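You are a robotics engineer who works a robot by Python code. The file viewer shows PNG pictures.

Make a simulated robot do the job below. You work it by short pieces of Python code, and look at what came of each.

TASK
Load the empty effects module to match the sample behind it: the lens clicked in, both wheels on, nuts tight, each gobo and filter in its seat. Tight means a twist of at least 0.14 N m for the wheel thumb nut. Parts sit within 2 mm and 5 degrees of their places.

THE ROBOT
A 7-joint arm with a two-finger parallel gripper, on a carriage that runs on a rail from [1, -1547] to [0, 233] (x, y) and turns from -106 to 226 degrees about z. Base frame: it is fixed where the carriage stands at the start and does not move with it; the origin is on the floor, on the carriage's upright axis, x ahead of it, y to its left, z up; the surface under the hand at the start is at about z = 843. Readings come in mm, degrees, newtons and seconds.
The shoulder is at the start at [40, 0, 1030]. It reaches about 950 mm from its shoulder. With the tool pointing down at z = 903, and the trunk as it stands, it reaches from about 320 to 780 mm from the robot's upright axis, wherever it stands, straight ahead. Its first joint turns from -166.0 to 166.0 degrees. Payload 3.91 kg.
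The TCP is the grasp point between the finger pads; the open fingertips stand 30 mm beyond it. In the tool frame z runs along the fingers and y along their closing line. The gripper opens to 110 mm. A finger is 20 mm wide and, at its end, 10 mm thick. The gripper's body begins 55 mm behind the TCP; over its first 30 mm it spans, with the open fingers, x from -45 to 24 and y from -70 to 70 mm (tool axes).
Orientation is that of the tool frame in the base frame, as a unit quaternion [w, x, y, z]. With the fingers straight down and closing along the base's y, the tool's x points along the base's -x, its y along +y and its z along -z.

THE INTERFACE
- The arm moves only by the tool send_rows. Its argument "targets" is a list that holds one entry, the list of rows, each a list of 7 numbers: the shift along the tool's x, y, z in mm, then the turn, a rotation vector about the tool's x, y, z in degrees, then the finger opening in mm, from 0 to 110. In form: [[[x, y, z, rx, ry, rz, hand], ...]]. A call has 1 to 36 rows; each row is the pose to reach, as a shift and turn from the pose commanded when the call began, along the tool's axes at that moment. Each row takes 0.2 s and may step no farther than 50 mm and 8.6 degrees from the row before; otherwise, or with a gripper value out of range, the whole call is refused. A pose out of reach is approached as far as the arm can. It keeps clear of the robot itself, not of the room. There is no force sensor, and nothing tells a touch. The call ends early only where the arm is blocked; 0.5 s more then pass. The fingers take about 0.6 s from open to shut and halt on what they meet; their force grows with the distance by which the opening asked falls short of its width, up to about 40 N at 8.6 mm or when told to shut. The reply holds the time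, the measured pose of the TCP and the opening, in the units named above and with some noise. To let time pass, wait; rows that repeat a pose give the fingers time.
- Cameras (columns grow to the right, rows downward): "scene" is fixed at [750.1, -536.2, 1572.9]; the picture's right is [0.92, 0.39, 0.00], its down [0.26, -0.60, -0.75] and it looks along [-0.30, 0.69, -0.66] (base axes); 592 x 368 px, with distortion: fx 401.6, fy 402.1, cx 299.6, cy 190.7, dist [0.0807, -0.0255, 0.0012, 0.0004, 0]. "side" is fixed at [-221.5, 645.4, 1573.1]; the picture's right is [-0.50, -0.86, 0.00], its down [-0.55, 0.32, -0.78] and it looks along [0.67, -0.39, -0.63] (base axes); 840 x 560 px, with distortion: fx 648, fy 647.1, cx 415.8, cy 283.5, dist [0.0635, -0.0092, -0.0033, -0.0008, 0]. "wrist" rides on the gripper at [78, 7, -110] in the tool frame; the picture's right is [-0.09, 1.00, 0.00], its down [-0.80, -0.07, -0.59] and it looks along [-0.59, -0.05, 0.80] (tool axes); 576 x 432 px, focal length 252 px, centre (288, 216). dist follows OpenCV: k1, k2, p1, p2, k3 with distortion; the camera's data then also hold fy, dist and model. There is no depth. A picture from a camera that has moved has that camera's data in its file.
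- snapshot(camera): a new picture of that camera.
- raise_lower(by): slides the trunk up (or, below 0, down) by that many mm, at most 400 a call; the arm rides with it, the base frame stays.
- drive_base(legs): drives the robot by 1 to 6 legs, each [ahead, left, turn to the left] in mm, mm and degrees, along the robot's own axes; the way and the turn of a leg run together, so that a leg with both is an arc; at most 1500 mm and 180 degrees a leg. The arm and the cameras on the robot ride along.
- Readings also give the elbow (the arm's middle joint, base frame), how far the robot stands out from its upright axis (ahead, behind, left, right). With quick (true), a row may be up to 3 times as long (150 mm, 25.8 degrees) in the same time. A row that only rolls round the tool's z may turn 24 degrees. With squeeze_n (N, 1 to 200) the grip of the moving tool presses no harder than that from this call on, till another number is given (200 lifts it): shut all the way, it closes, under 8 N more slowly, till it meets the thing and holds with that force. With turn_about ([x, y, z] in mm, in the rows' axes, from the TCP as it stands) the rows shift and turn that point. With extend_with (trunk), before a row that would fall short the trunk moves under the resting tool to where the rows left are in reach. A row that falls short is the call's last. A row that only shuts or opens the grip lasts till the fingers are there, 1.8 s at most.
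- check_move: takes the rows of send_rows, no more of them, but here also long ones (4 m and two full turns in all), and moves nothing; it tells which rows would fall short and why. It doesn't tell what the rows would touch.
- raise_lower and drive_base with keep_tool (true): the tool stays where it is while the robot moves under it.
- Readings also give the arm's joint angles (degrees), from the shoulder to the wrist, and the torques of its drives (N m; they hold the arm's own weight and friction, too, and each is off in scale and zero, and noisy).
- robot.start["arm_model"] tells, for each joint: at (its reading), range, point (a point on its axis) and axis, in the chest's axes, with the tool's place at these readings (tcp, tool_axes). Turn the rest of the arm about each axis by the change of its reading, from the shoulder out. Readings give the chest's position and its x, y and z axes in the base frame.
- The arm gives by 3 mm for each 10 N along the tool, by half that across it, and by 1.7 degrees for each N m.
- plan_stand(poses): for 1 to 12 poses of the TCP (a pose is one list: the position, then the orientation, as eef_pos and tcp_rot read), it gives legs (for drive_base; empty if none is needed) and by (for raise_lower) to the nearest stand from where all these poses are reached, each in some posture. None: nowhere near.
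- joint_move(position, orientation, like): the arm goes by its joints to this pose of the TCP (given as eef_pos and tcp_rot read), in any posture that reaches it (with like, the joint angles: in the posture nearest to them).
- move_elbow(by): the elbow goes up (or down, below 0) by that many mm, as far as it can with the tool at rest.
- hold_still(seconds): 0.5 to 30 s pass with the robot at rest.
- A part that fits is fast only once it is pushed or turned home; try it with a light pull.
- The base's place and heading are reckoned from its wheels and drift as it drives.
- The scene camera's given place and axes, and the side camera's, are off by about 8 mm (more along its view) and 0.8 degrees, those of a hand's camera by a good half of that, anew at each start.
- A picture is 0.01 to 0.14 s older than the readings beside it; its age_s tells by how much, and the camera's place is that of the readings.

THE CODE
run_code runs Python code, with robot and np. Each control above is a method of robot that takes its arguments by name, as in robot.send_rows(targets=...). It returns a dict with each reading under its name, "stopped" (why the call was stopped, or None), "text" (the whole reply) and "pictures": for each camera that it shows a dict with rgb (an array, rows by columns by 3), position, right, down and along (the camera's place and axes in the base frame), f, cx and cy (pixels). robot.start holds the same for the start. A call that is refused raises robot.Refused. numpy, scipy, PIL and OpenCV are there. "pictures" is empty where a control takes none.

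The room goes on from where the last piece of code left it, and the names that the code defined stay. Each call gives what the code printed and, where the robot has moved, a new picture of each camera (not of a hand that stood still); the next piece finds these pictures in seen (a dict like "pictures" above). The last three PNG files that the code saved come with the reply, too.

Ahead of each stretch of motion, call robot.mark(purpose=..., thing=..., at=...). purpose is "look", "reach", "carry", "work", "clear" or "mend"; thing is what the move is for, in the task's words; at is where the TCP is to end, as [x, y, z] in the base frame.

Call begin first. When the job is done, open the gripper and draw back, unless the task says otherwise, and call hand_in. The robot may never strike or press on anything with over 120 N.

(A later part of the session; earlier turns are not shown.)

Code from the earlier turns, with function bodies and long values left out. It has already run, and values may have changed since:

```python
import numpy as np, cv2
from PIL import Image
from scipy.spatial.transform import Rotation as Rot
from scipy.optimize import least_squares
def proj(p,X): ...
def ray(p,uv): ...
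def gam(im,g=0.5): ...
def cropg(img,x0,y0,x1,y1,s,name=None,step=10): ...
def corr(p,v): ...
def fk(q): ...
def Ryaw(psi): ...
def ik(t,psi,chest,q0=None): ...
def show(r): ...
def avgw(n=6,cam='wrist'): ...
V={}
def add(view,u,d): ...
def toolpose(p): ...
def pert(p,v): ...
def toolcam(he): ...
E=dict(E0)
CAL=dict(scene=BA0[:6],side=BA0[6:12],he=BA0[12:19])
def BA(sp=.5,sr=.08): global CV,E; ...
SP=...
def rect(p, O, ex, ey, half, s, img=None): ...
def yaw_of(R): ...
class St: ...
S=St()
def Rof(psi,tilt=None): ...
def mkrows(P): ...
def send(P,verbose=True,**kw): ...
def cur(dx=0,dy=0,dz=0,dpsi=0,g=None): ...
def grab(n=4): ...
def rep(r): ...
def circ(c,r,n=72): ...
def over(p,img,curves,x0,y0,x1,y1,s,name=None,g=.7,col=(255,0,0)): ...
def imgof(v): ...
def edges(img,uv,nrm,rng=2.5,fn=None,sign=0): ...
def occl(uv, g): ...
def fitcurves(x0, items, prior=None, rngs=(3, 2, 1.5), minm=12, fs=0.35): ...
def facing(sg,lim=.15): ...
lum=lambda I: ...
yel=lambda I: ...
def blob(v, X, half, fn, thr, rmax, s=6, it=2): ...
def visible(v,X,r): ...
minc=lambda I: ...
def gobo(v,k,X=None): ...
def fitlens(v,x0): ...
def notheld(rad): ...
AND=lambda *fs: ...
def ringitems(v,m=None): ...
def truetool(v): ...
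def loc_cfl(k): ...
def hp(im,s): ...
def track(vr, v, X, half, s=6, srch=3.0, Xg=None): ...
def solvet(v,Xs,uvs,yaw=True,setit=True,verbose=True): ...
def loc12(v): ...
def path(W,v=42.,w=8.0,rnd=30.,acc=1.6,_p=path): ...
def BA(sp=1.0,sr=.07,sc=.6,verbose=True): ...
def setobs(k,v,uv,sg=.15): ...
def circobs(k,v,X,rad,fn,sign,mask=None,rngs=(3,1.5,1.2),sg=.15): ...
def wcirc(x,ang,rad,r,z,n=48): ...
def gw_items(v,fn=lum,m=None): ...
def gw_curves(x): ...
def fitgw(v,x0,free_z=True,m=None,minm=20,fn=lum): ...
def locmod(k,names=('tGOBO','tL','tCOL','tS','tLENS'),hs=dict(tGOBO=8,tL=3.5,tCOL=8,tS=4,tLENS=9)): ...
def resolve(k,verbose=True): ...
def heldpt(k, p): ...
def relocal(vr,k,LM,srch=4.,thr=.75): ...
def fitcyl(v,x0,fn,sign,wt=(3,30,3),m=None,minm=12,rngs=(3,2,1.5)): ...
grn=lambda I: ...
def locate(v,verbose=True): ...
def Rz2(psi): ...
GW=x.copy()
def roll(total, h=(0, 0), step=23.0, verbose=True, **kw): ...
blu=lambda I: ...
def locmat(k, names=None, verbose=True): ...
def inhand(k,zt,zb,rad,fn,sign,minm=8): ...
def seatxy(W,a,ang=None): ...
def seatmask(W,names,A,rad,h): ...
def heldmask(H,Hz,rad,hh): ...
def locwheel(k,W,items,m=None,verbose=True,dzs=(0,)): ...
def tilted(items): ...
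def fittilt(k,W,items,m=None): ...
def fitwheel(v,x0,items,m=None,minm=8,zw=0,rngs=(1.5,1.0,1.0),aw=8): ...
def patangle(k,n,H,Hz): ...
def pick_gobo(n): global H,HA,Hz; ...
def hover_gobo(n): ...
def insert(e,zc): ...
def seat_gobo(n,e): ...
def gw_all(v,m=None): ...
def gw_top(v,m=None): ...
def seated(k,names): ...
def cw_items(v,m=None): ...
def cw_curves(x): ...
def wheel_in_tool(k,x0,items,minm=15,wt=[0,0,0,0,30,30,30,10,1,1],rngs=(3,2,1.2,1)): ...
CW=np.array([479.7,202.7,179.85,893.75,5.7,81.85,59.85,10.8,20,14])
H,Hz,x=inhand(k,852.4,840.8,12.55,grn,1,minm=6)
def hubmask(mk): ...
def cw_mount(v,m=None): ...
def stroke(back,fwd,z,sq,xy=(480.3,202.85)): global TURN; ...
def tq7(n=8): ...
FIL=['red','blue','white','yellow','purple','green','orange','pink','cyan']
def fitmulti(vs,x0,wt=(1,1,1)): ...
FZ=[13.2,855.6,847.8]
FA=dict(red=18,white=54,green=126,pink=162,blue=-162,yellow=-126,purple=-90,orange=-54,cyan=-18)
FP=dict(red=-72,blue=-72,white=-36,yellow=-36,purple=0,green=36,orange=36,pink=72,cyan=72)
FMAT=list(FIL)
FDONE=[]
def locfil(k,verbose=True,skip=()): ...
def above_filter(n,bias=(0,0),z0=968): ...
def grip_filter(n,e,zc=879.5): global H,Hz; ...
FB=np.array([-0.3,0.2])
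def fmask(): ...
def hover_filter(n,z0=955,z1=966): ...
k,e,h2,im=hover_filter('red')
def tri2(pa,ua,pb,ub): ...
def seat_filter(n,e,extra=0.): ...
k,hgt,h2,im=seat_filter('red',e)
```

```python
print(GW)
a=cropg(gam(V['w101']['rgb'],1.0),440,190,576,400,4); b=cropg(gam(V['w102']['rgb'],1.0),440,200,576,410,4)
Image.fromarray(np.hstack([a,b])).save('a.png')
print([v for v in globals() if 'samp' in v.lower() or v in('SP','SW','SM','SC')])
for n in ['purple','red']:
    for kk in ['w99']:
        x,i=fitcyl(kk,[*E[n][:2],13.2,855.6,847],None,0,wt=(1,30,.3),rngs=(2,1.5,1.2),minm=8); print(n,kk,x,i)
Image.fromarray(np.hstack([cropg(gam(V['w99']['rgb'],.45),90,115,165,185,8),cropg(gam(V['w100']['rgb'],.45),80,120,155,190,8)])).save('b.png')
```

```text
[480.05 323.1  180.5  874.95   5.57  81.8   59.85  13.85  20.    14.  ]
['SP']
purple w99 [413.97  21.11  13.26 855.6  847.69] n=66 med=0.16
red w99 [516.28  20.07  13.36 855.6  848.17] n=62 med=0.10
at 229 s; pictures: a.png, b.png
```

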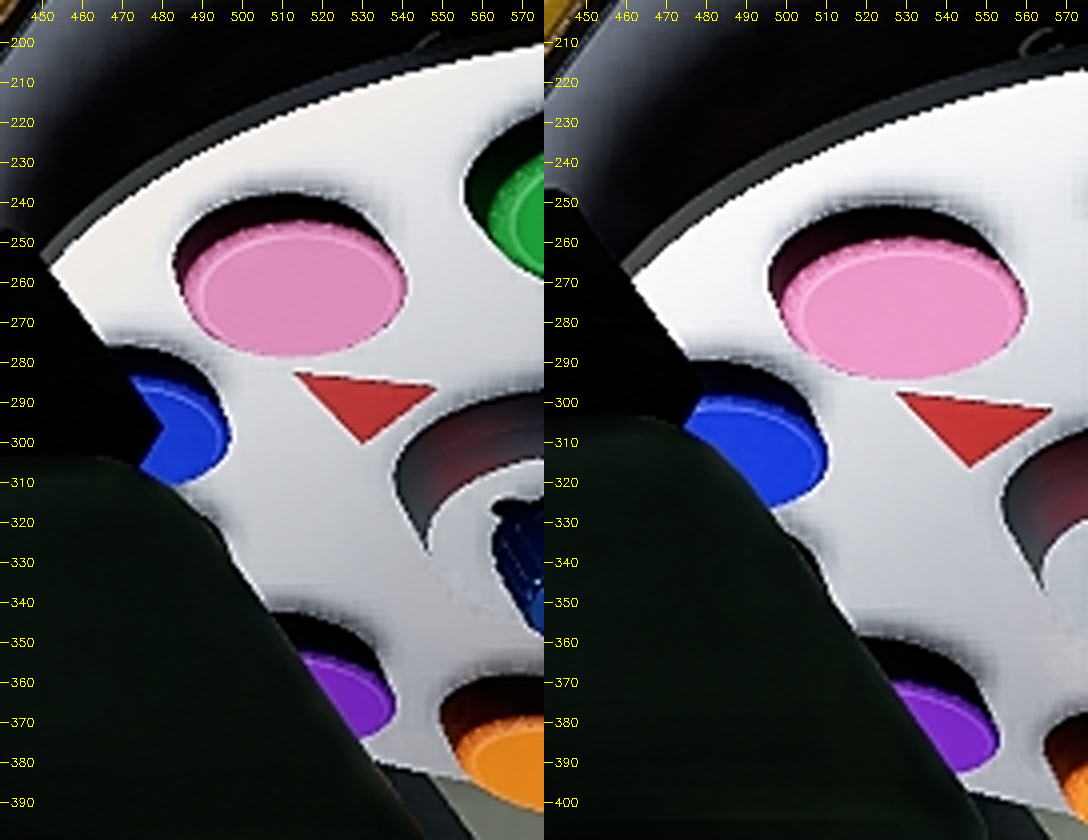

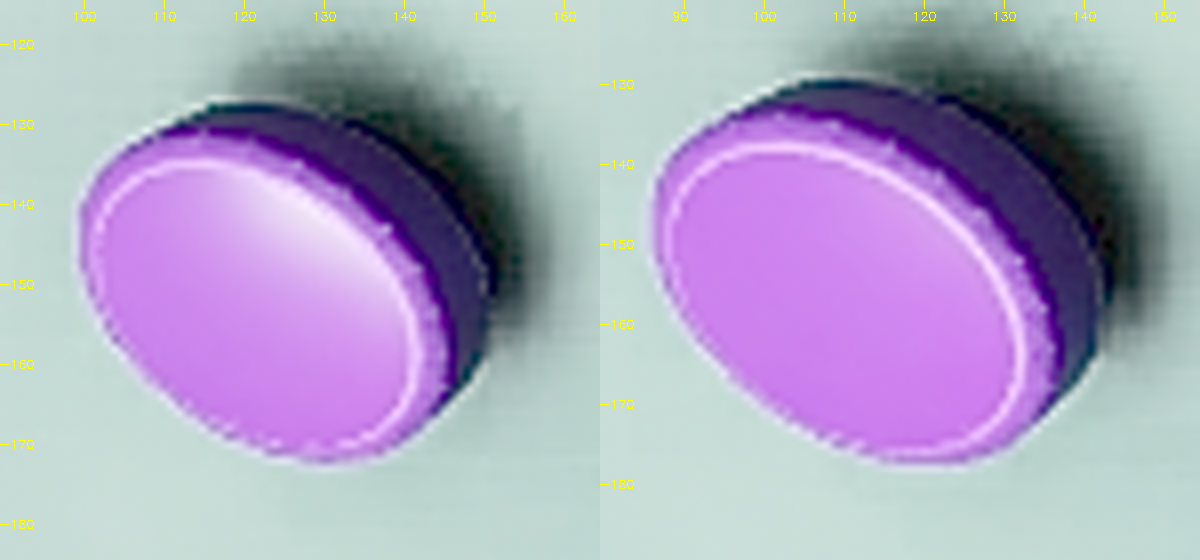

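```python
print(SP if not isinstance(SP,dict) else list(SP.keys()))
def spose(x): return Rot.from_rotvec(np.radians(x[3:6])).as_matrix(),x[:3]
def sw(x,P): R,t=spose(x); return np.array(P)@R.T+t
def sseat(a): return 59.85*np.array([np.cos(np.radians(a)),np.sin(np.radians(a))])
# first guess by hand-picked points in w102
k='w102'
pts=[([*sseat(162),8.5],(530,276)),([*sseat(-162),8.5],(486,309)),([*sseat(-90),8.5],(524,377)),([*sseat(-54),8.5],(592,401))]
pts1=[([*sseat(162),8.5],(513.5,261.5)),([*sseat(-162),8.5],(474,297)),([*sseat(-90),8.5],(514,363)),([*sseat(-54),8.5],(577,386)),([*sseat(126),8.5],(602,247))]
f=lambda x:np.r_[np.concatenate([proj(CV['w102'],sw(x,[P]))[0]-u for P,u in pts[:3]]+[proj(CV['w101'],sw(x,[P]))[0]-u for P,u in pts1[:4]]),x[3]*2,x[5]*2]
s=least_squares(f,[728,209,953,0,-15,0]); print(s.x,np.round(s.fun,1))
xs=np.r_[s.x,8.5,0.5,13.2]
def scurves(x): return [sw(x,circ([0,0,0],81.85,200)),sw(x,circ([0,0,0],20)),sw(x,circ([0,0,14],20))]+[sw(x,circ([*sseat(a),h],x[8],48)) for a in(162,-162,126,-90,-54) for h in(x[6],x[7])]
Image.fromarray(np.hstack([over(CV[k],V[k]['rgb'],scurves(xs),440,190,576,410,4,None,g=1) for k in('w101','w102')])).save('a.png')
```

```text
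['s_red', 's_cyan', 's_orange', 's_purple', 's_yellow', 's_blue', 's_pink', 's_green', 's_star', 's_dots', 's_bars', 's_cross', 's_gn', 's_cn', 's_c1', 's_c2', 's_c3', 's_c4']
[745.81 197.15 954.74   0.75 -26.69  -1.24] [-1.5 -0.  -0.   0.1  2.4  2.9 -0.3  0.8  0.7 -1.9 -0.7 -0.1 -0.3 -1.9  1.5 -2.5]
at 229 s; pictures: a.png
```

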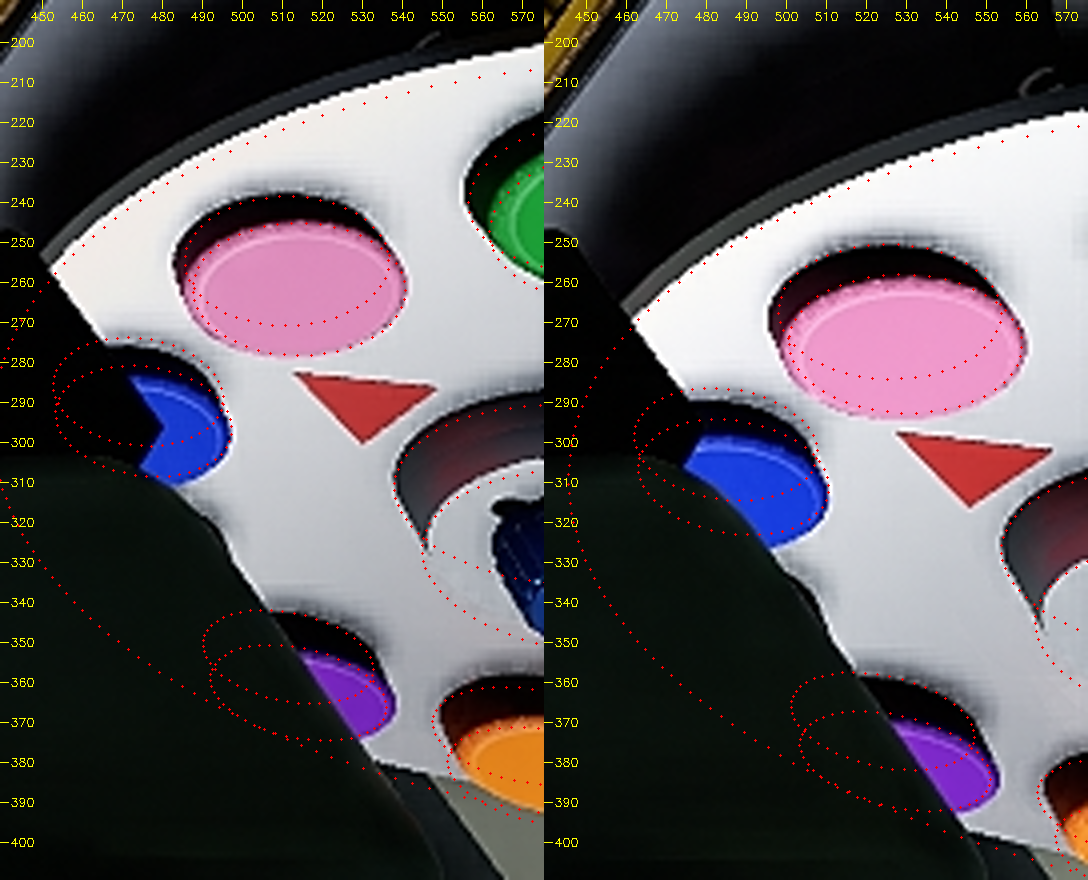

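```python
GP=np.array([[440,240],[484,296],[482,310],[505,330],[548,412],[400,432],[400,240]],np.float32)
def sfac(sg,lim=.1):
    def mk(x,cam,X):
        nz=spose(x)[0][:,2]; d=X-X.mean(0); d/=np.linalg.norm(d,axis=1)[:,None]; c=cam['position']-X; c-=np.outer(c@nz,nz); c/=np.linalg.norm(c,axis=1)[:,None]
        return (sg*(d*c).sum(1)>lim)&np.array([cv2.pointPolygonTest(GP,(float(a),float(b)),True)<-2 and a>440 for a,b in proj(cam,X)])
    return mk
it=[]
for k in('w101','w102'):
    it+=[(k,lambda x:sw(x,circ([0,0,0],81.85,400)),sfac(1,0),lum,-1),(k,lambda x:sw(x,circ([0,0,0],20,120)),sfac(1),lum,1),(k,lambda x:sw(x,circ([0,0,14],20,120)),sfac(1),lum,-1)]
    for a in(162,-162,126,-90,-54):
        it+=[(k,lambda x,a=a:sw(x,circ([*sseat(a),x[6]],x[8],60)),sfac(-1),None,0),(k,lambda x,a=a:sw(x,circ([*sseat(a),x[7]],x[8],60)),sfac(1),lum,1)]
x,i=fitcurves(xs,it,prior=lambda x:np.r_[(x[8]-13.25)*10,(x[:3]-xs[:3])*.01],rngs=(5,4,3,2,1.5,1.2),fs=1.0); x,i=fitcurves(x,it,prior=lambda x:np.r_[(x[8]-13.25)*10,(x[:3]-xs[:3])*.01],rngs=(1.5,1.2)); print(x,i)
Image.fromarray(np.hstack([over(CV[k],V[k]['rgb'],scurves(x),440,190,576,410,4,None,g=1) for k in('w101','w102')])).save('a.png')
```

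```text
[   732.74    202.45    959.77     -1.98    -21.49     -2.09 307171.92      0.6      13.25] n=88 med=0.13
at 229 s; pictures: a.png
```

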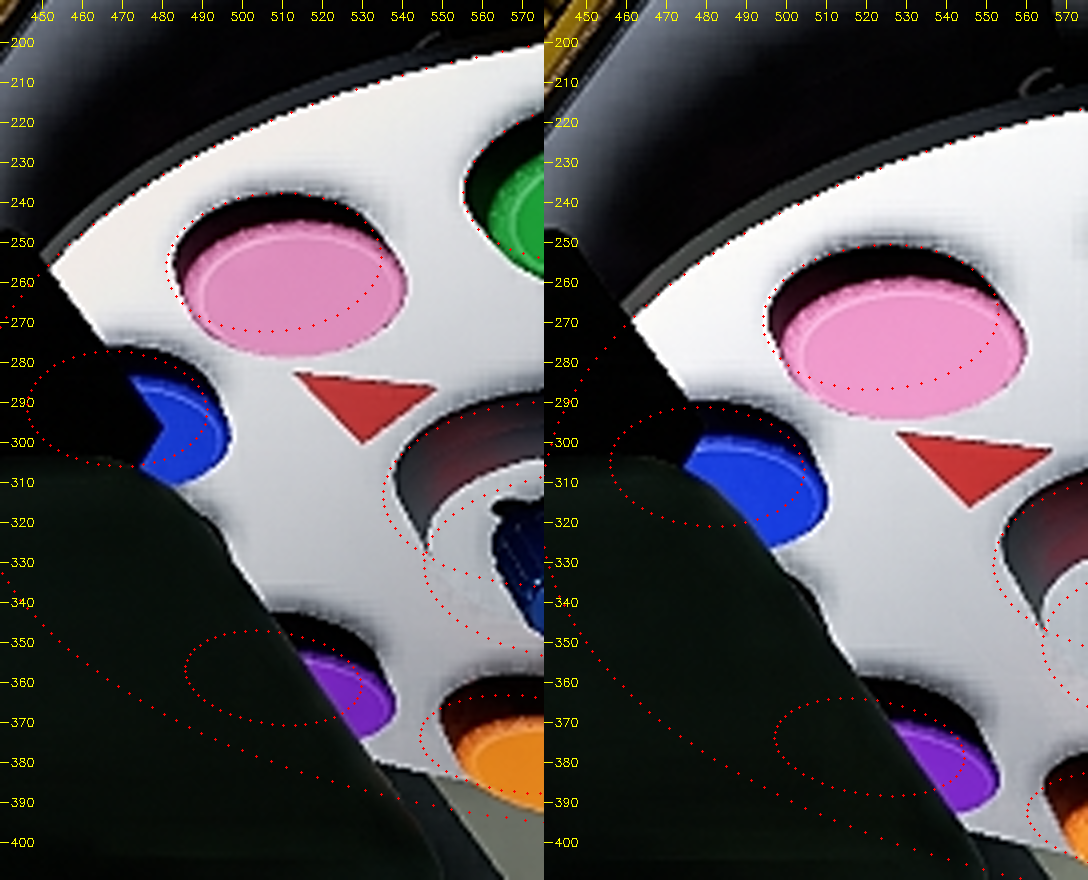

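```python
for k in('w101','w102'): V['x'+k]=V[k]; CV['x'+k]=CV[k]
it=[('x'+a[0],)+a[1:] for a in it]
pr=lambda x:np.r_[(x[8]-13.25)*10,(x[:3]-xs[:3])*.01,(x[6:8]-xs[6:8])*.1]
x,i=fitcurves(xs,it,prior=pr,rngs=(5,4,3,2,1.5,1.2),fs=1.0); x,i=fitcurves(x,it,prior=pr,rngs=(1.5,1.2)); print(x,i)
Image.fromarray(np.hstack([over(CV[k],V[k]['rgb'],scurves(x),440,190,576,410,4,None,g=1) for k in('w101','w102')])).save('a.png')
```

```text
[737.53 202.88 956.58   0.01 -22.03  -0.03   9.04   1.18  13.25] n=409 med=0.16
at 229 s; pictures: a.png
```

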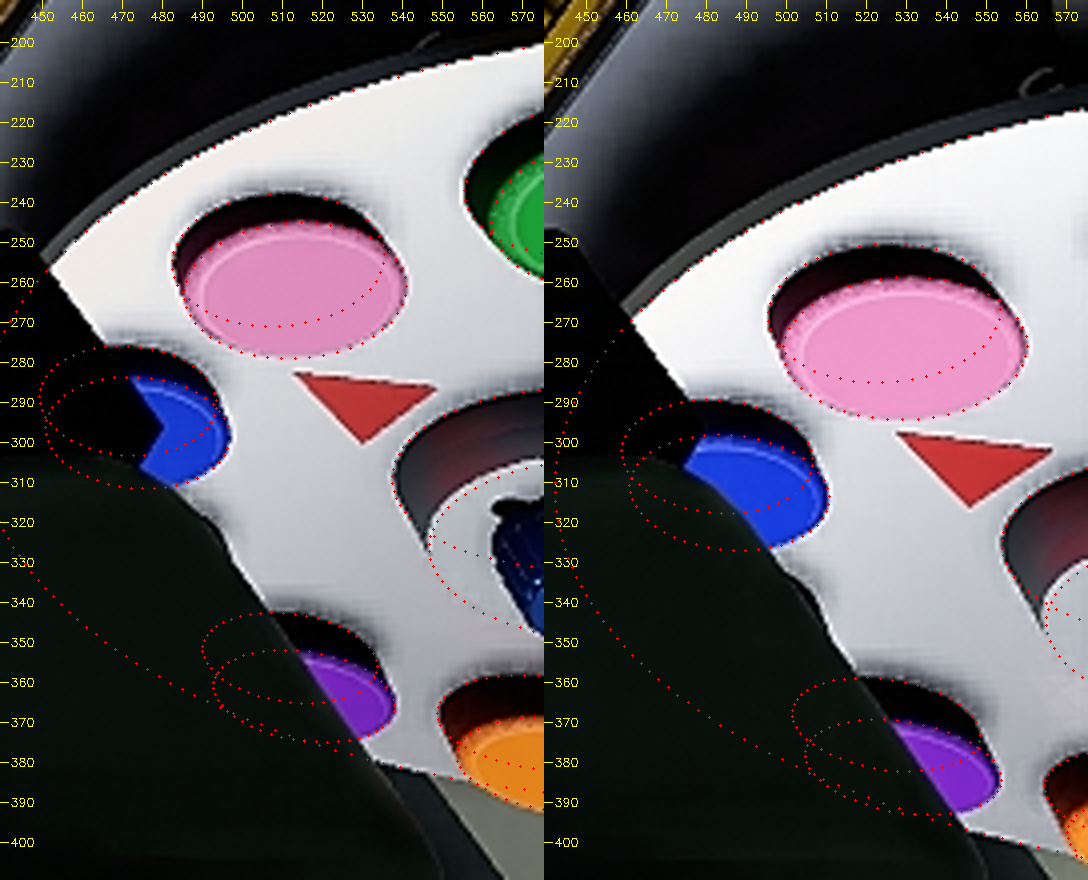

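```python
def release(n):
    robot.mark(purpose='clear',thing=n+' filter',at=[S.t[0],S.t[1],972])
    send([cur(g=35)],verbose=False); FDONE.append(n)
def seat_filter(n,e,extra=0.):
    insert(.85*e,CW[3]+8.6+Hz+extra); k=grab(3)
    t,R,x=locwheel(k,CW,cw_mount,fmask())
    h2,_,xx=inhand(k,t[2]-Hz,t[2]-Hz-7.8,FZ[0],None,0)
    hgt=t[2]-Hz-CW[3]; print('top above wheel %.2f'%hgt,'err',seatxy(CW,FA[n])-heldpt(k,[*H,-Hz-10])[:2])
    return k,hgt,h2,over(CV[k],V[k]['rgb'],cw_curves(CW)+[circ([xx[0],xx[1],xx[3]],xx[2],36)],80,0,500,270,2.5,None,g=.7)
release('red')
k,e,t,im=above_filter('blue',bias=(-.4,1.0),z0=975); Image.fromarray(im).save('a.png')
assert np.abs(e).max()<3.5
k,im=grip_filter('blue',e,879.8); Image.fromarray(im).save('b.png')
```

```text
w103
w103 tool [503.43 -94.07 892.03] -cmd [-0.17 -0.07  0.03] yaw -71.91 rms px 0.33 n 4
blue [503.36 -93.27  13.21 855.6  847.83] n=63 med=0.10 err [-0.06  0.6 ] in tool [-0.59  0.13] [9.3, 43.9, -36.8, 92.5, 30.9, 54.4, 14.9]
w104
w104 tool [503.17 -92.69 879.96] -cmd [-0.38  0.83  0.16] yaw -71.85 rms px 0.32 n 3
opening 25.6 tool-cmd [-0.38  0.83  0.16]
in hand [-0.04  0.15] top below tcp 23.30 r 13.15 n=44 med=0.14
at 234 s; pictures: scene, wrist, side, a.png, b.png
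```

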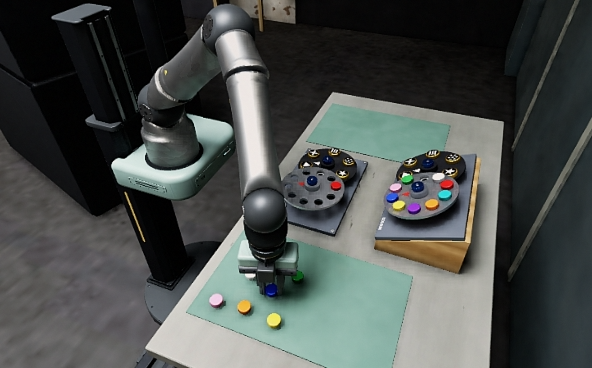

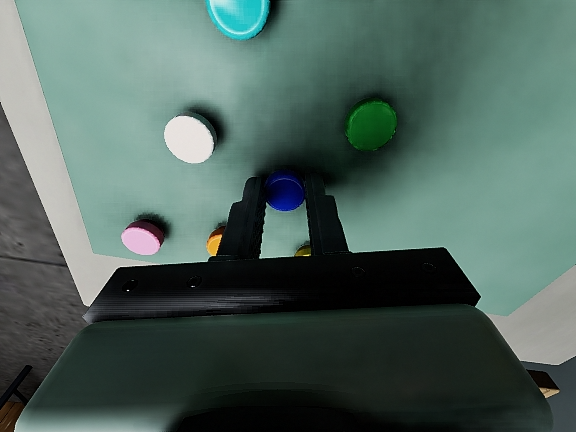

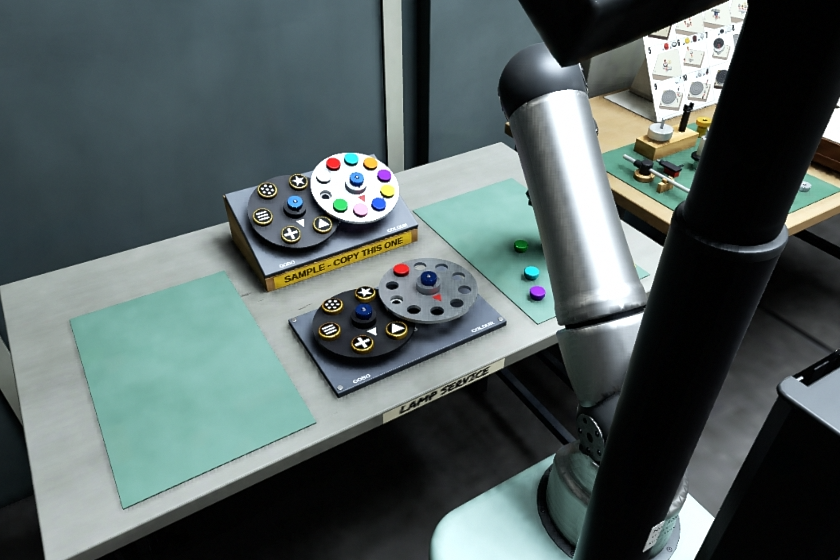

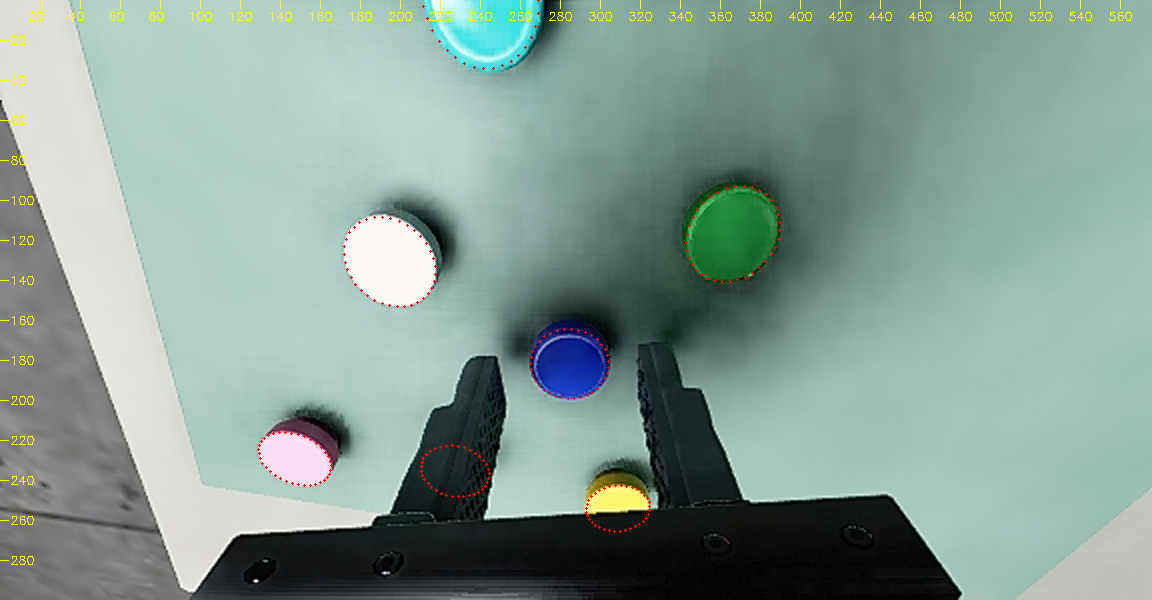

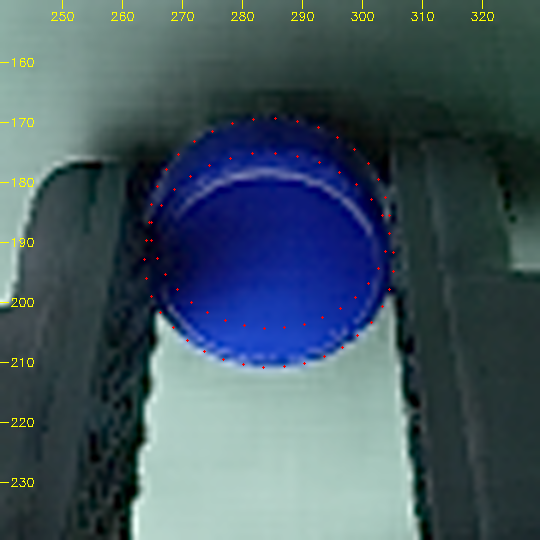

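```python
FOBS={}
def obsfil(k,names):
    o={}
    for n in names:
        C=circ(E[n],13,24); c=proj(CV[k],C)
        if ((C-CV[k]['position'])@CV[k]['along']<30).any() or ((c<3)|(c>[572,428])).any(): continue
        if k[0]=='w' and occl(c,V[k]['r']['opening']).mean()>.25: continue
        x,i=fitcyl(k,[*E[n][:2],13.25,855.6,847.8],None,0,wt=(3,30,3),rngs=(2,1.5,1.2),minm=10)
        if int(i.split()[0][2:])>25: o[n]=proj(CV[k],[x[0],x[1],855.6])[0]
    return o
V['xw96']=V['w96']; CV['xw96']=CV['w96']
for k,names,sg in [('w0',FIL,.7),('xw96',['red','green','blue','yellow','orange'],.25),('w93',FIL,.25),('w94',FIL,.25),('w95',FIL,.25),('w97',FIL,.25),('w98',FIL,.25),('w99',FIL,None),('w100',FIL[1:],None),('w103',FIL[1:],None),('w104',FIL[2:],None)]:
    o=obsfil(k,names); FOBS[k]=(dict(CV[k]),o,sg); print(k,list(o))
def addobs(k): FOBS[k]=(dict(CV[k]),obsfil(k,FMAT),None)
def bundle(verbose=True):
    ks=list(FOBS); base={}
    for k in ks:
        c,o,sg=FOBS[k]
        if sg is None:   # prior: commanded pose with the usual sag
            c=corr(V[k],CAL['he']); CVk=CV[k]; CV[k]=c; t,R=truetool(k); CV[k]=CVk; c=dict(c); c['position']=c['position']+.7*(V[k]['cmd'][:3]+[-.3,.6,-.6]-t)
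        base[k]=c
    def cam(k,d):
        c=dict(base[k]); Q=Rot.from_rotvec(np.radians(d[3:])).as_matrix(); c['position']=c['position']+d[:3]
        for a in('right','down','along'): c[a]=Q@np.array(c[a])
        return c
    def f(x):
        P={n:np.r_[x[2*i:2*i+2],855.6] for i,n in enumerate(FIL)}; r=[]
        for j,k in enumerate(ks):
            d=x[18+6*j:24+6*j]; c=cam(k,d); _,o,sg=FOBS[k]
            r+=[(proj(c,P[n])[0]-u)/.15 for n,u in o.items()]+[d[:3]/(sg or np.array([.8,.8,.6])),d[3:]/.08]
        return np.concatenate(r)
    s=least_squares(f,np.r_[np.concatenate([E[n][:2] for n in FIL]),np.zeros(6*len(ks))],loss='soft_l1')
    for i,n in enumerate(FIL):
        if verbose: print(n,s.x[2*i:2*i+2],s.x[2*i:2*i+2]-E[n][:2])
        E[n][:2]=s.x[2*i:2*i+2]
    for j,k in enumerate(ks):
        if FOBS[k][2] is None:
            CV[k]=cam(k,s.x[18+6*j:24+6*j]); t,R=truetool(k)
            if verbose or j>=len(ks)-1: print(k,'tool-cmd',t-V[k]['cmd'][:3],'n',len(FOBS[k][1]),'rms %.2f'%np.sqrt(np.mean(s.fun**2)))
bundle()
H,Hz,x=inhand('w104',FZ[1],FZ[2],13.25,None,0)
```

```text
w0 ['red', 'blue', 'white', 'yellow', 'purple', 'green', 'orange', 'pink', 'cyan']
xw96 ['red', 'green', 'blue', 'yellow', 'orange']
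w93 ['red', 'purple', 'cyan']
w94 ['red', 'purple', 'cyan']
w95 ['red', 'purple', 'cyan']
w97 ['red', 'purple', 'cyan']
w98 ['red', 'purple']
w99 ['red', 'purple']
w100 ['purple', 'cyan']
w103 ['blue', 'white', 'green', 'pink']
w104 ['white', 'green', 'pink']
red [516.55  19.96] [0.25 0.06]
blue [503.18 -92.79] [-0.02  0.21]
white [443.83 -71.07] [-0.17  0.83]
yellow [ 537.09 -154.42] [-0.31  0.08]
purple [414.06  20.98] [ 0.06 -0.22]
green [539.51 -41.13] [-0.29  0.47]
orange [ 469.45 -149.46] [-0.35 -0.16]
pink [ 408.91 -156.78] [-0.39  0.02]
cyan [463.26  -6.06] [ 0.11 -0.36]
w99 tool-cmd [ 0.06  2.16 -0.76] n 2 rms 1.06
w100 tool-cmd [-0.64  0.66 -0.71] n 2 rms 1.06
w103 tool-cmd [-0.32  0.52  0.36] n 4 rms 1.06
w104 tool-cmd [-0.61  1.3   0.1 ] n 3 rms 1.06
in hand [0.55 0.08] top below tcp 24.30 r 13.26 n=43 med=0.15
at 234 s; pictures: none, as the robot has not moved
```

```python
FZ[0]=13.25; FB=np.array([-0.5,0.6])
def above_filter(n,bias=(-.3,.8),z0=975):
    P0=E[n].copy(); psi=FP[n]; tg=P0[:2]-bias
    robot.mark(purpose='reach',thing=n+' filter',at=[*P0[:2],879])
    send(path([[S.t[0],S.t[1],z0,S.psi,S.g],[*tg,955,psi,44],[*tg,892,psi,44]],rnd=35,acc=2.2),verbose=False)
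    k=grab(3); t,R=locfil(k,verbose=False)
    if len(FMAT)<2 or np.allclose(t,toolpose(CV[k])[0],atol=1e-9): pass
    x,i=fitcyl(k,[*E[n][:2],*FZ],None,0,wt=(3,30,3),rngs=(3.5,2.5,1.5,1.2),minm=10)
    CV[k]['position']=CV[k]['position']+np.r_[E[n][:2]-x[:2],0]; addobs(k); bundle(False)
    x,i=fitcyl(k,[*E[n][:2],*FZ],None,0,wt=(3,30,3),rngs=(2,1.5,1.2),minm=10); t,R=truetool(k)
    e=x[:2]-heldpt(k,[0,0,-38])[:2]; print(n,x,i,'err',e,'in tool',Rz2(-psi)@e, S.r['joint angles'])
    return k,e,t[2]-S.t[2],over(CV[k],V[k]['rgb'],[circ(E[m],13.25,36) for m in FMAT],0,0,576,300,2,None,g=.7)
def grip_filter(n,e,dz):
    global H,Hz
    D=878.8-np.clip(dz,-1.5,.3)-S.t[2]; dx,dy=.7*e
    send([cur(.7*dx,.7*dy,.3*D),cur(dx,dy,.75*D),cur(dx,dy,D)],verbose=False)
    r=send([cur(g=0)],squeeze_n=20,verbose=False); k=grab(3); FMAT.remove(n); t,R=locfil(k,verbose=False); addobs(k)
    if len(FOBS[k][1])>=2: bundle(False)
    else:
        del FOBS[k]; t,R=truetool(k); CV[k]['position']=CV[k]['position']+[0,0,S.t[2]+dz-t[2]]
    print('opening',r['opening'])
    H,Hz,x=inhand(k,FZ[1],FZ[2],FZ[0],None,0)
    return k,over(CV[k],V[k]['rgb'],[circ([x[0],x[1],x[3]],x[2],36),circ([x[0],x[1],x[4]],x[2],36)],240,150,330,240,6,None,g=.6)
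k,e,h2,im=hover_filter('blue'); Image.fromarray(im).save('a.png')
assert np.abs(h2-H).max()<.6 and np.abs(e).max()<2.5
k,hgt,h2,im=seat_filter('blue',e); Image.fromarray(im).save('b.png')
```

```text
w105
w105 tool [422.87 183.9  939.64] -cmd [-0.11 -0.36 -0.21] wheel angle 179.68 n=295 med=0.13
in hand [0.65 0.15] top below tcp 24.30 r 13.23 n=44 med=0.10
err [-0.44  0.92] open 25.6
t=238.5 cmd [422.61 185.04 926.65 -72.     0.  ] eef-cmd [-0.51 -0.64  1.15] rot [ 0.03 -0.16  0.23] | cam-cmd [0.71 0.03 0.25] rot [ 0.09 -0.1   0.2 ] open 25.6
   q [-31.0, 18.1, -41.3, 127.1, 18.5, 40.6, 48.9] tq [0.58, -12.21, -2.24, -5.73, 0.11, -0.1, 0.05]
w106
w106 tool [421.92 185.5  926.74] -cmd [-0.69  0.46  0.09] wheel angle 179.38 n=267 med=0.13
in hand [0.61 0.14] top below tcp 24.30 r 13.23 n=43 med=0.13
top above wheel 8.69 err [ 0.51 -0.7 ]
at 239 s; pictures: scene, wrist, side, a.png, b.png
```

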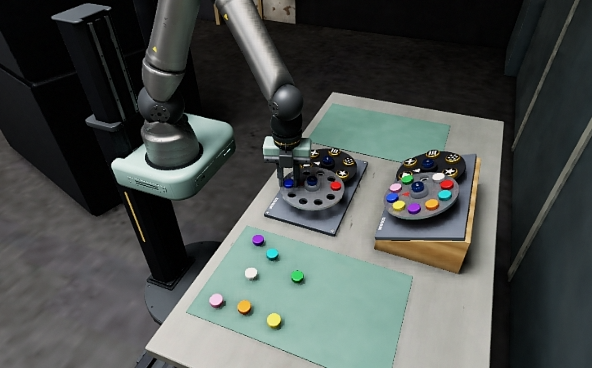

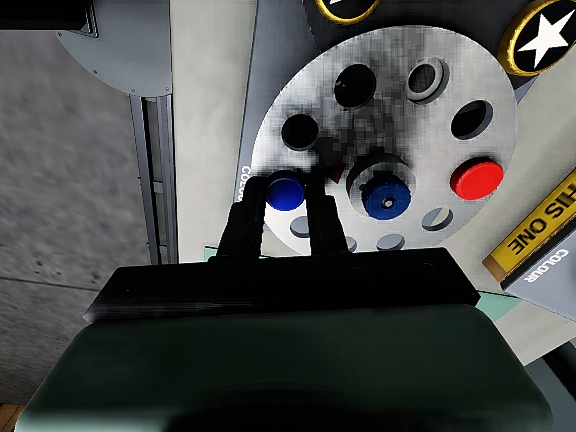

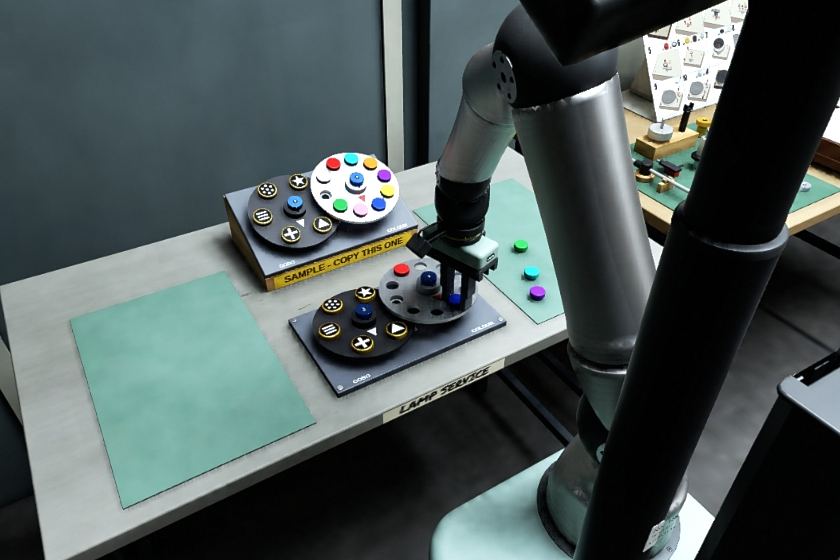

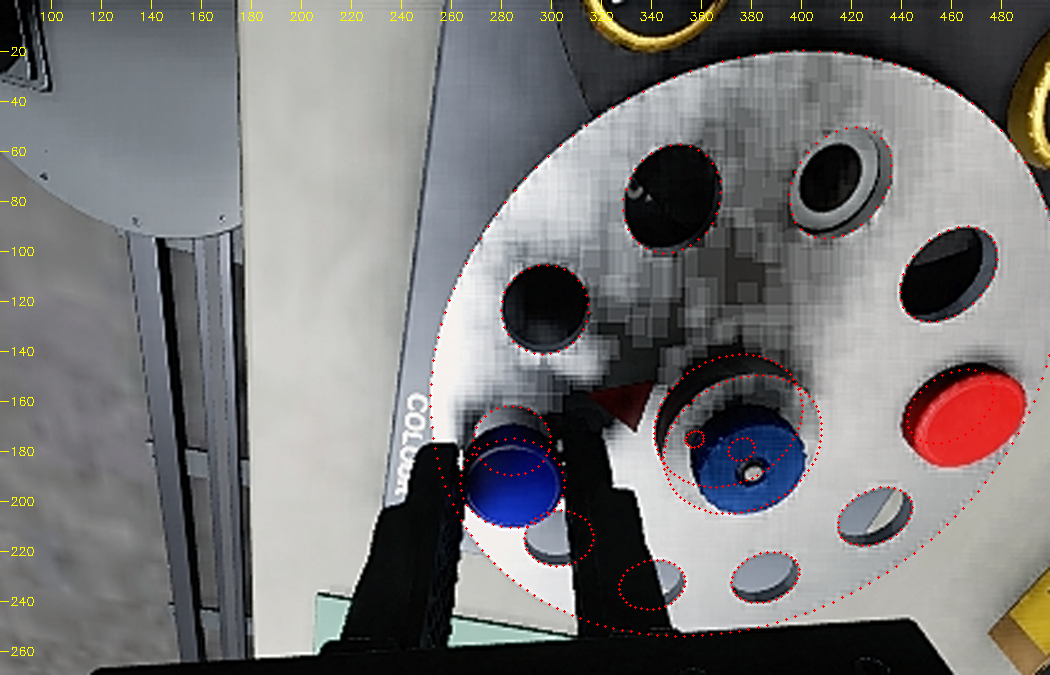

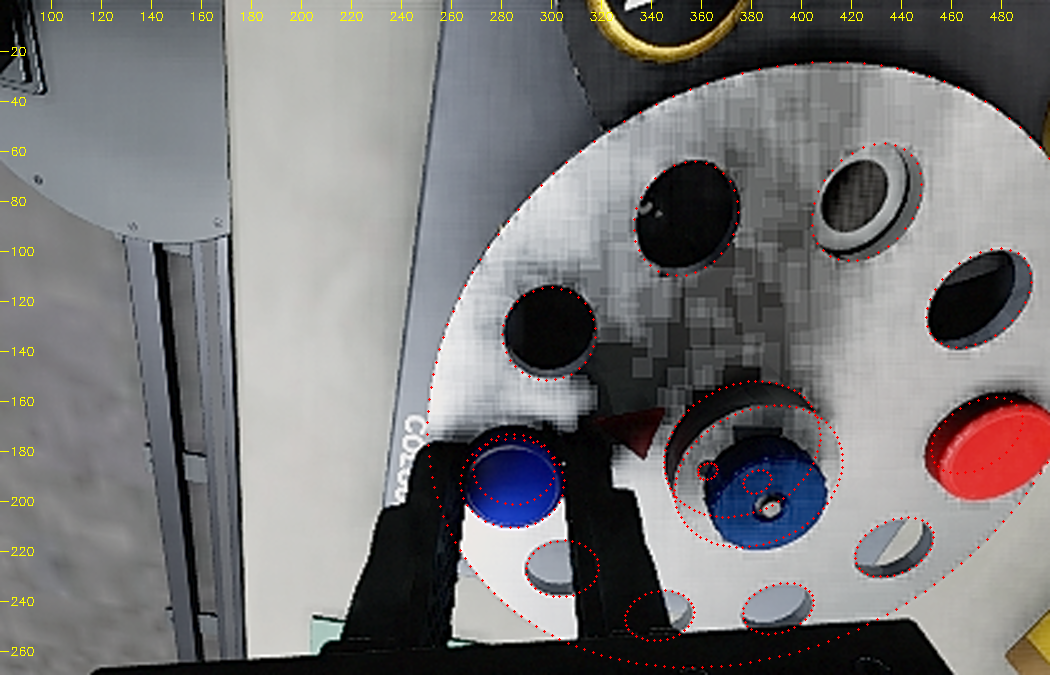

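```python
def hover_filter(n,z0=955,z1=966):
    psi=FP[n]; tg=seatxy(CW,FA[n])-Rz2(psi)@H-FB; zs=CW[3]+8+Hz
    robot.mark(purpose='carry',thing=n+' filter',at=[*tg,zs+1])
    send(path([[S.t[0],S.t[1],z0,S.psi,0],[*tg,z1,psi,0],[*tg,zs+13.6,psi,0]],rnd=35,acc=2.2),verbose=False); k=grab(3)
    t,R,x=locwheel(k,CW,cw_mount,fmask())
    h2,_,xx=inhand(k,t[2]-Hz,t[2]-Hz-7.8,FZ[0],None,0)
    e=seatxy(CW,FA[n],x[2])-heldpt(k,[*H,-Hz-16])[:2]; print('err',e,'open',S.r['opening'])
    return k,e,h2,over(CV[k],V[k]['rgb'],cw_curves(CW)+[circ([xx[0],xx[1],xx[3]],xx[2],36)],80,0,500,270,2.5,None,g=.8)
def seat_filter(n,e,extra=0.):
    insert(.7*e,CW[3]+8.6+Hz+extra); k=grab(3)
    t,R,x=locwheel(k,CW,cw_mount,fmask())
    h2,_,xx=inhand(k,t[2]-Hz,t[2]-Hz-7.8,FZ[0],None,0)
    hgt=t[2]-Hz-CW[3]; print('top above wheel %.2f'%hgt,'err',seatxy(CW,FA[n],x[2])-heldpt(k,[*H,-Hz-10])[:2])
    return k,hgt,h2,over(CV[k],V[k]['rgb'],cw_curves(CW)+[circ([xx[0],xx[1],xx[3]],xx[2],36)],80,0,500,270,2.5,None,g=.7)
release('blue')
k,e,dz,im=above_filter('white'); Image.fromarray(im).save('a.png')
assert np.abs(e).max()<3.5
k,im=grip_filter('white',e,dz); Image.fromarray(im).save('b.png')
assert 25<S.r['opening']<26.5 and np.abs(H).max()<2.5
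k,e,h2,im=hover_filter('white',962,975); Image.fromarray(im).save('c.png')
```

```text
w107
w107 tool-cmd [-1.68  0.68 -1.12] n 3 rms 1.04
white [443.44 -71.49  12.97 855.6  847.82] n=63 med=0.25 err [ 1.16 -0.29] in tool [1.11 0.45] [10.3, 35.5, -33.5, 106.4, 26.1, 46.1, -21.5]
w108
w108 tool-cmd [-1.33  0.2  -0.53] n 2 rms 1.01
opening 25.5
in hand [0.05 0.21] top below tcp 23.78 r 13.32 n=45 med=0.17
w109
w109 tool [514.81 250.5  937.99] -cmd [-0.54  0.21 -1.15] wheel angle 179.16 n=286 med=0.14
in hand [0.15 0.17] top below tcp 23.78 r 13.46 n=45 med=0.18
err [ 0.43 -0.06] open 25.4
at 247 s; pictures: scene, wrist, side, a.png, b.png, c.png
```

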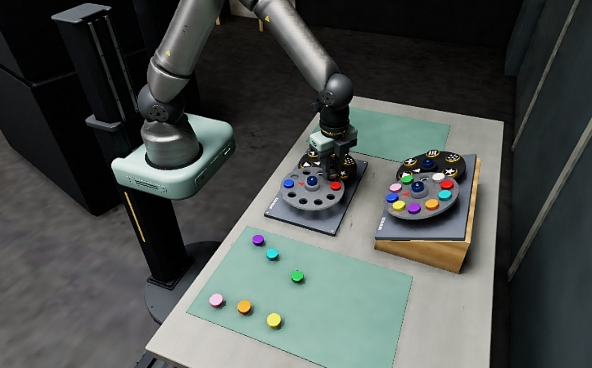

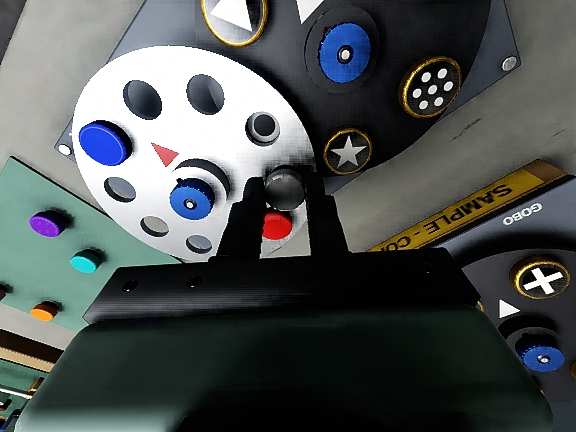

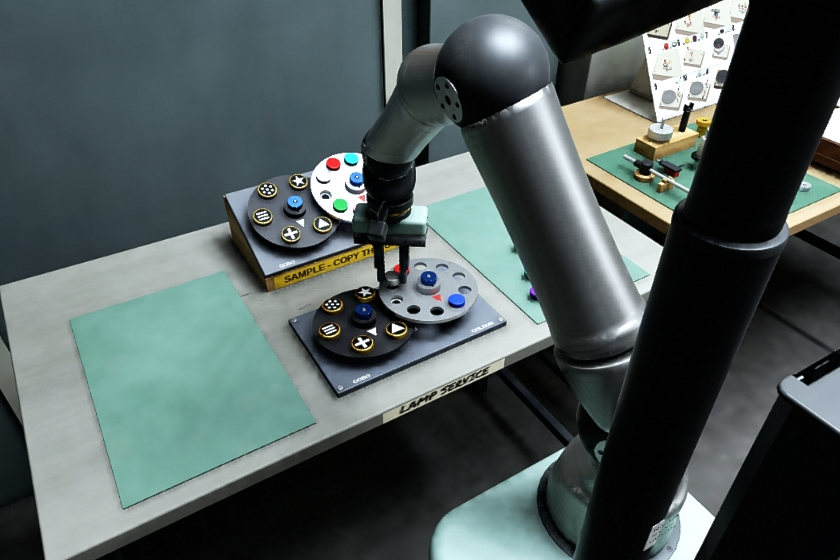

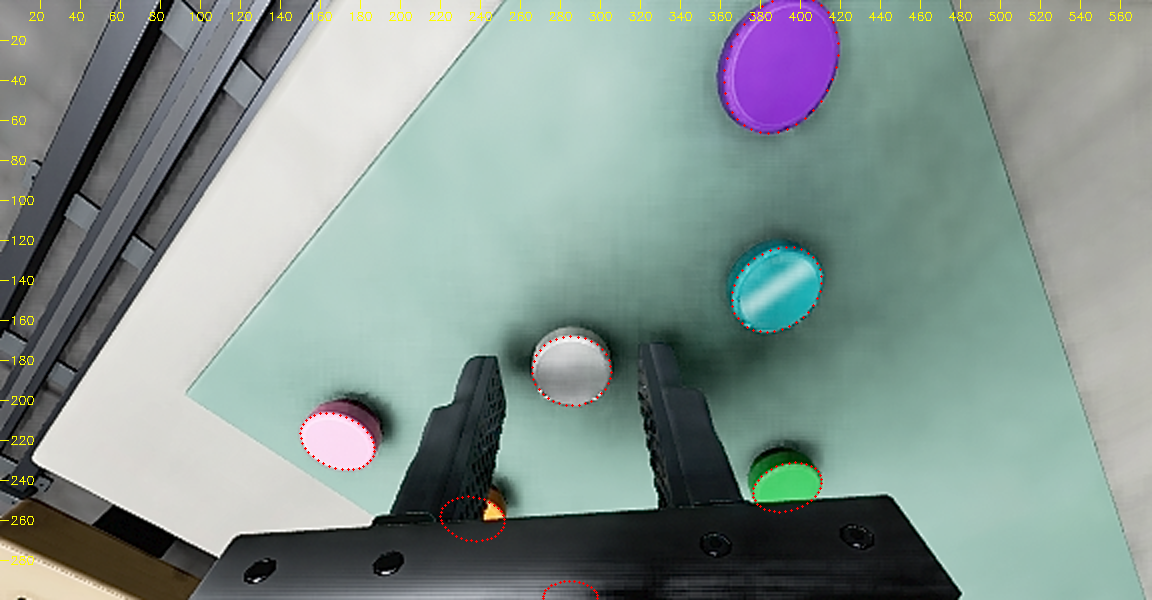

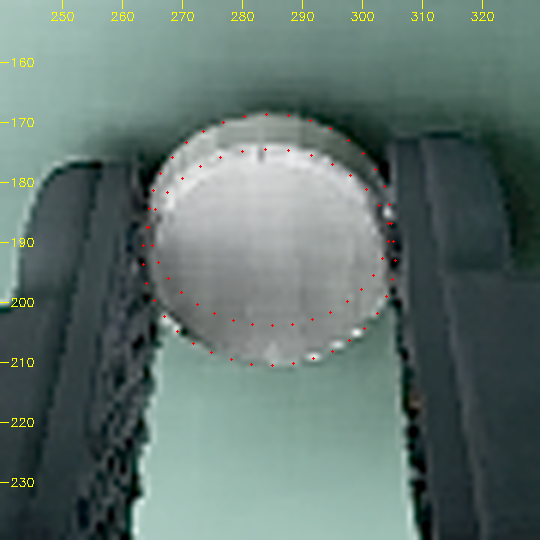

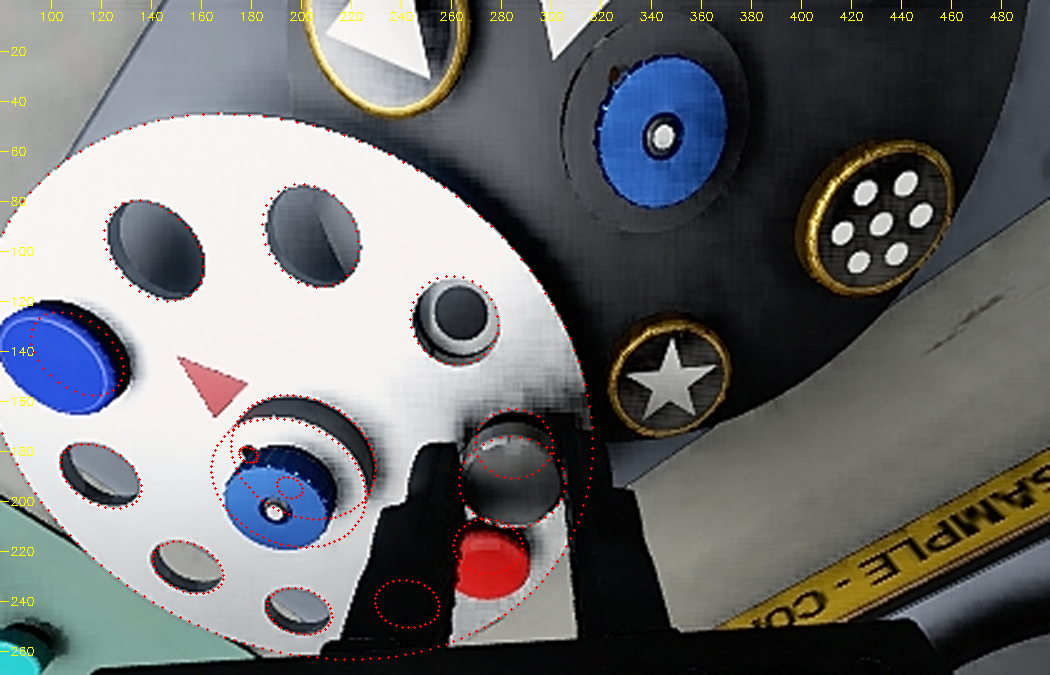

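```python
CW[2]=179.25
k,hgt,h2,im=seat_filter('white',.6*e); Image.fromarray(im).save('a.png')
```

```text
t=248.3 cmd [515.52 250.26 926.13 -36.     0.  ] eef-cmd [0.38 0.24 0.17] rot [ 0.04 -0.25  0.11] | cam-cmd [-0.67  0.25 -0.06] rot [ 0.1  -0.35  0.16] open 25.4
   q [-27.9, 27.8, -30.6, 110.3, 19.1, 46.6, 22.9] tq [0.56, -17.9, -3.35, -6.67, -0.07, 0.04, 0.05]
w110
w110 tool [514.52 250.44 926.43] -cmd [-1.    0.17  0.3 ] wheel angle 179.98 n=260 med=0.13
in hand [-0.01  0.31] top below tcp 23.78 r 13.33 n=44 med=0.14
top above wheel 8.90 err [0.01 0.47]
at 248 s; pictures: scene, wrist, side, a.png
```

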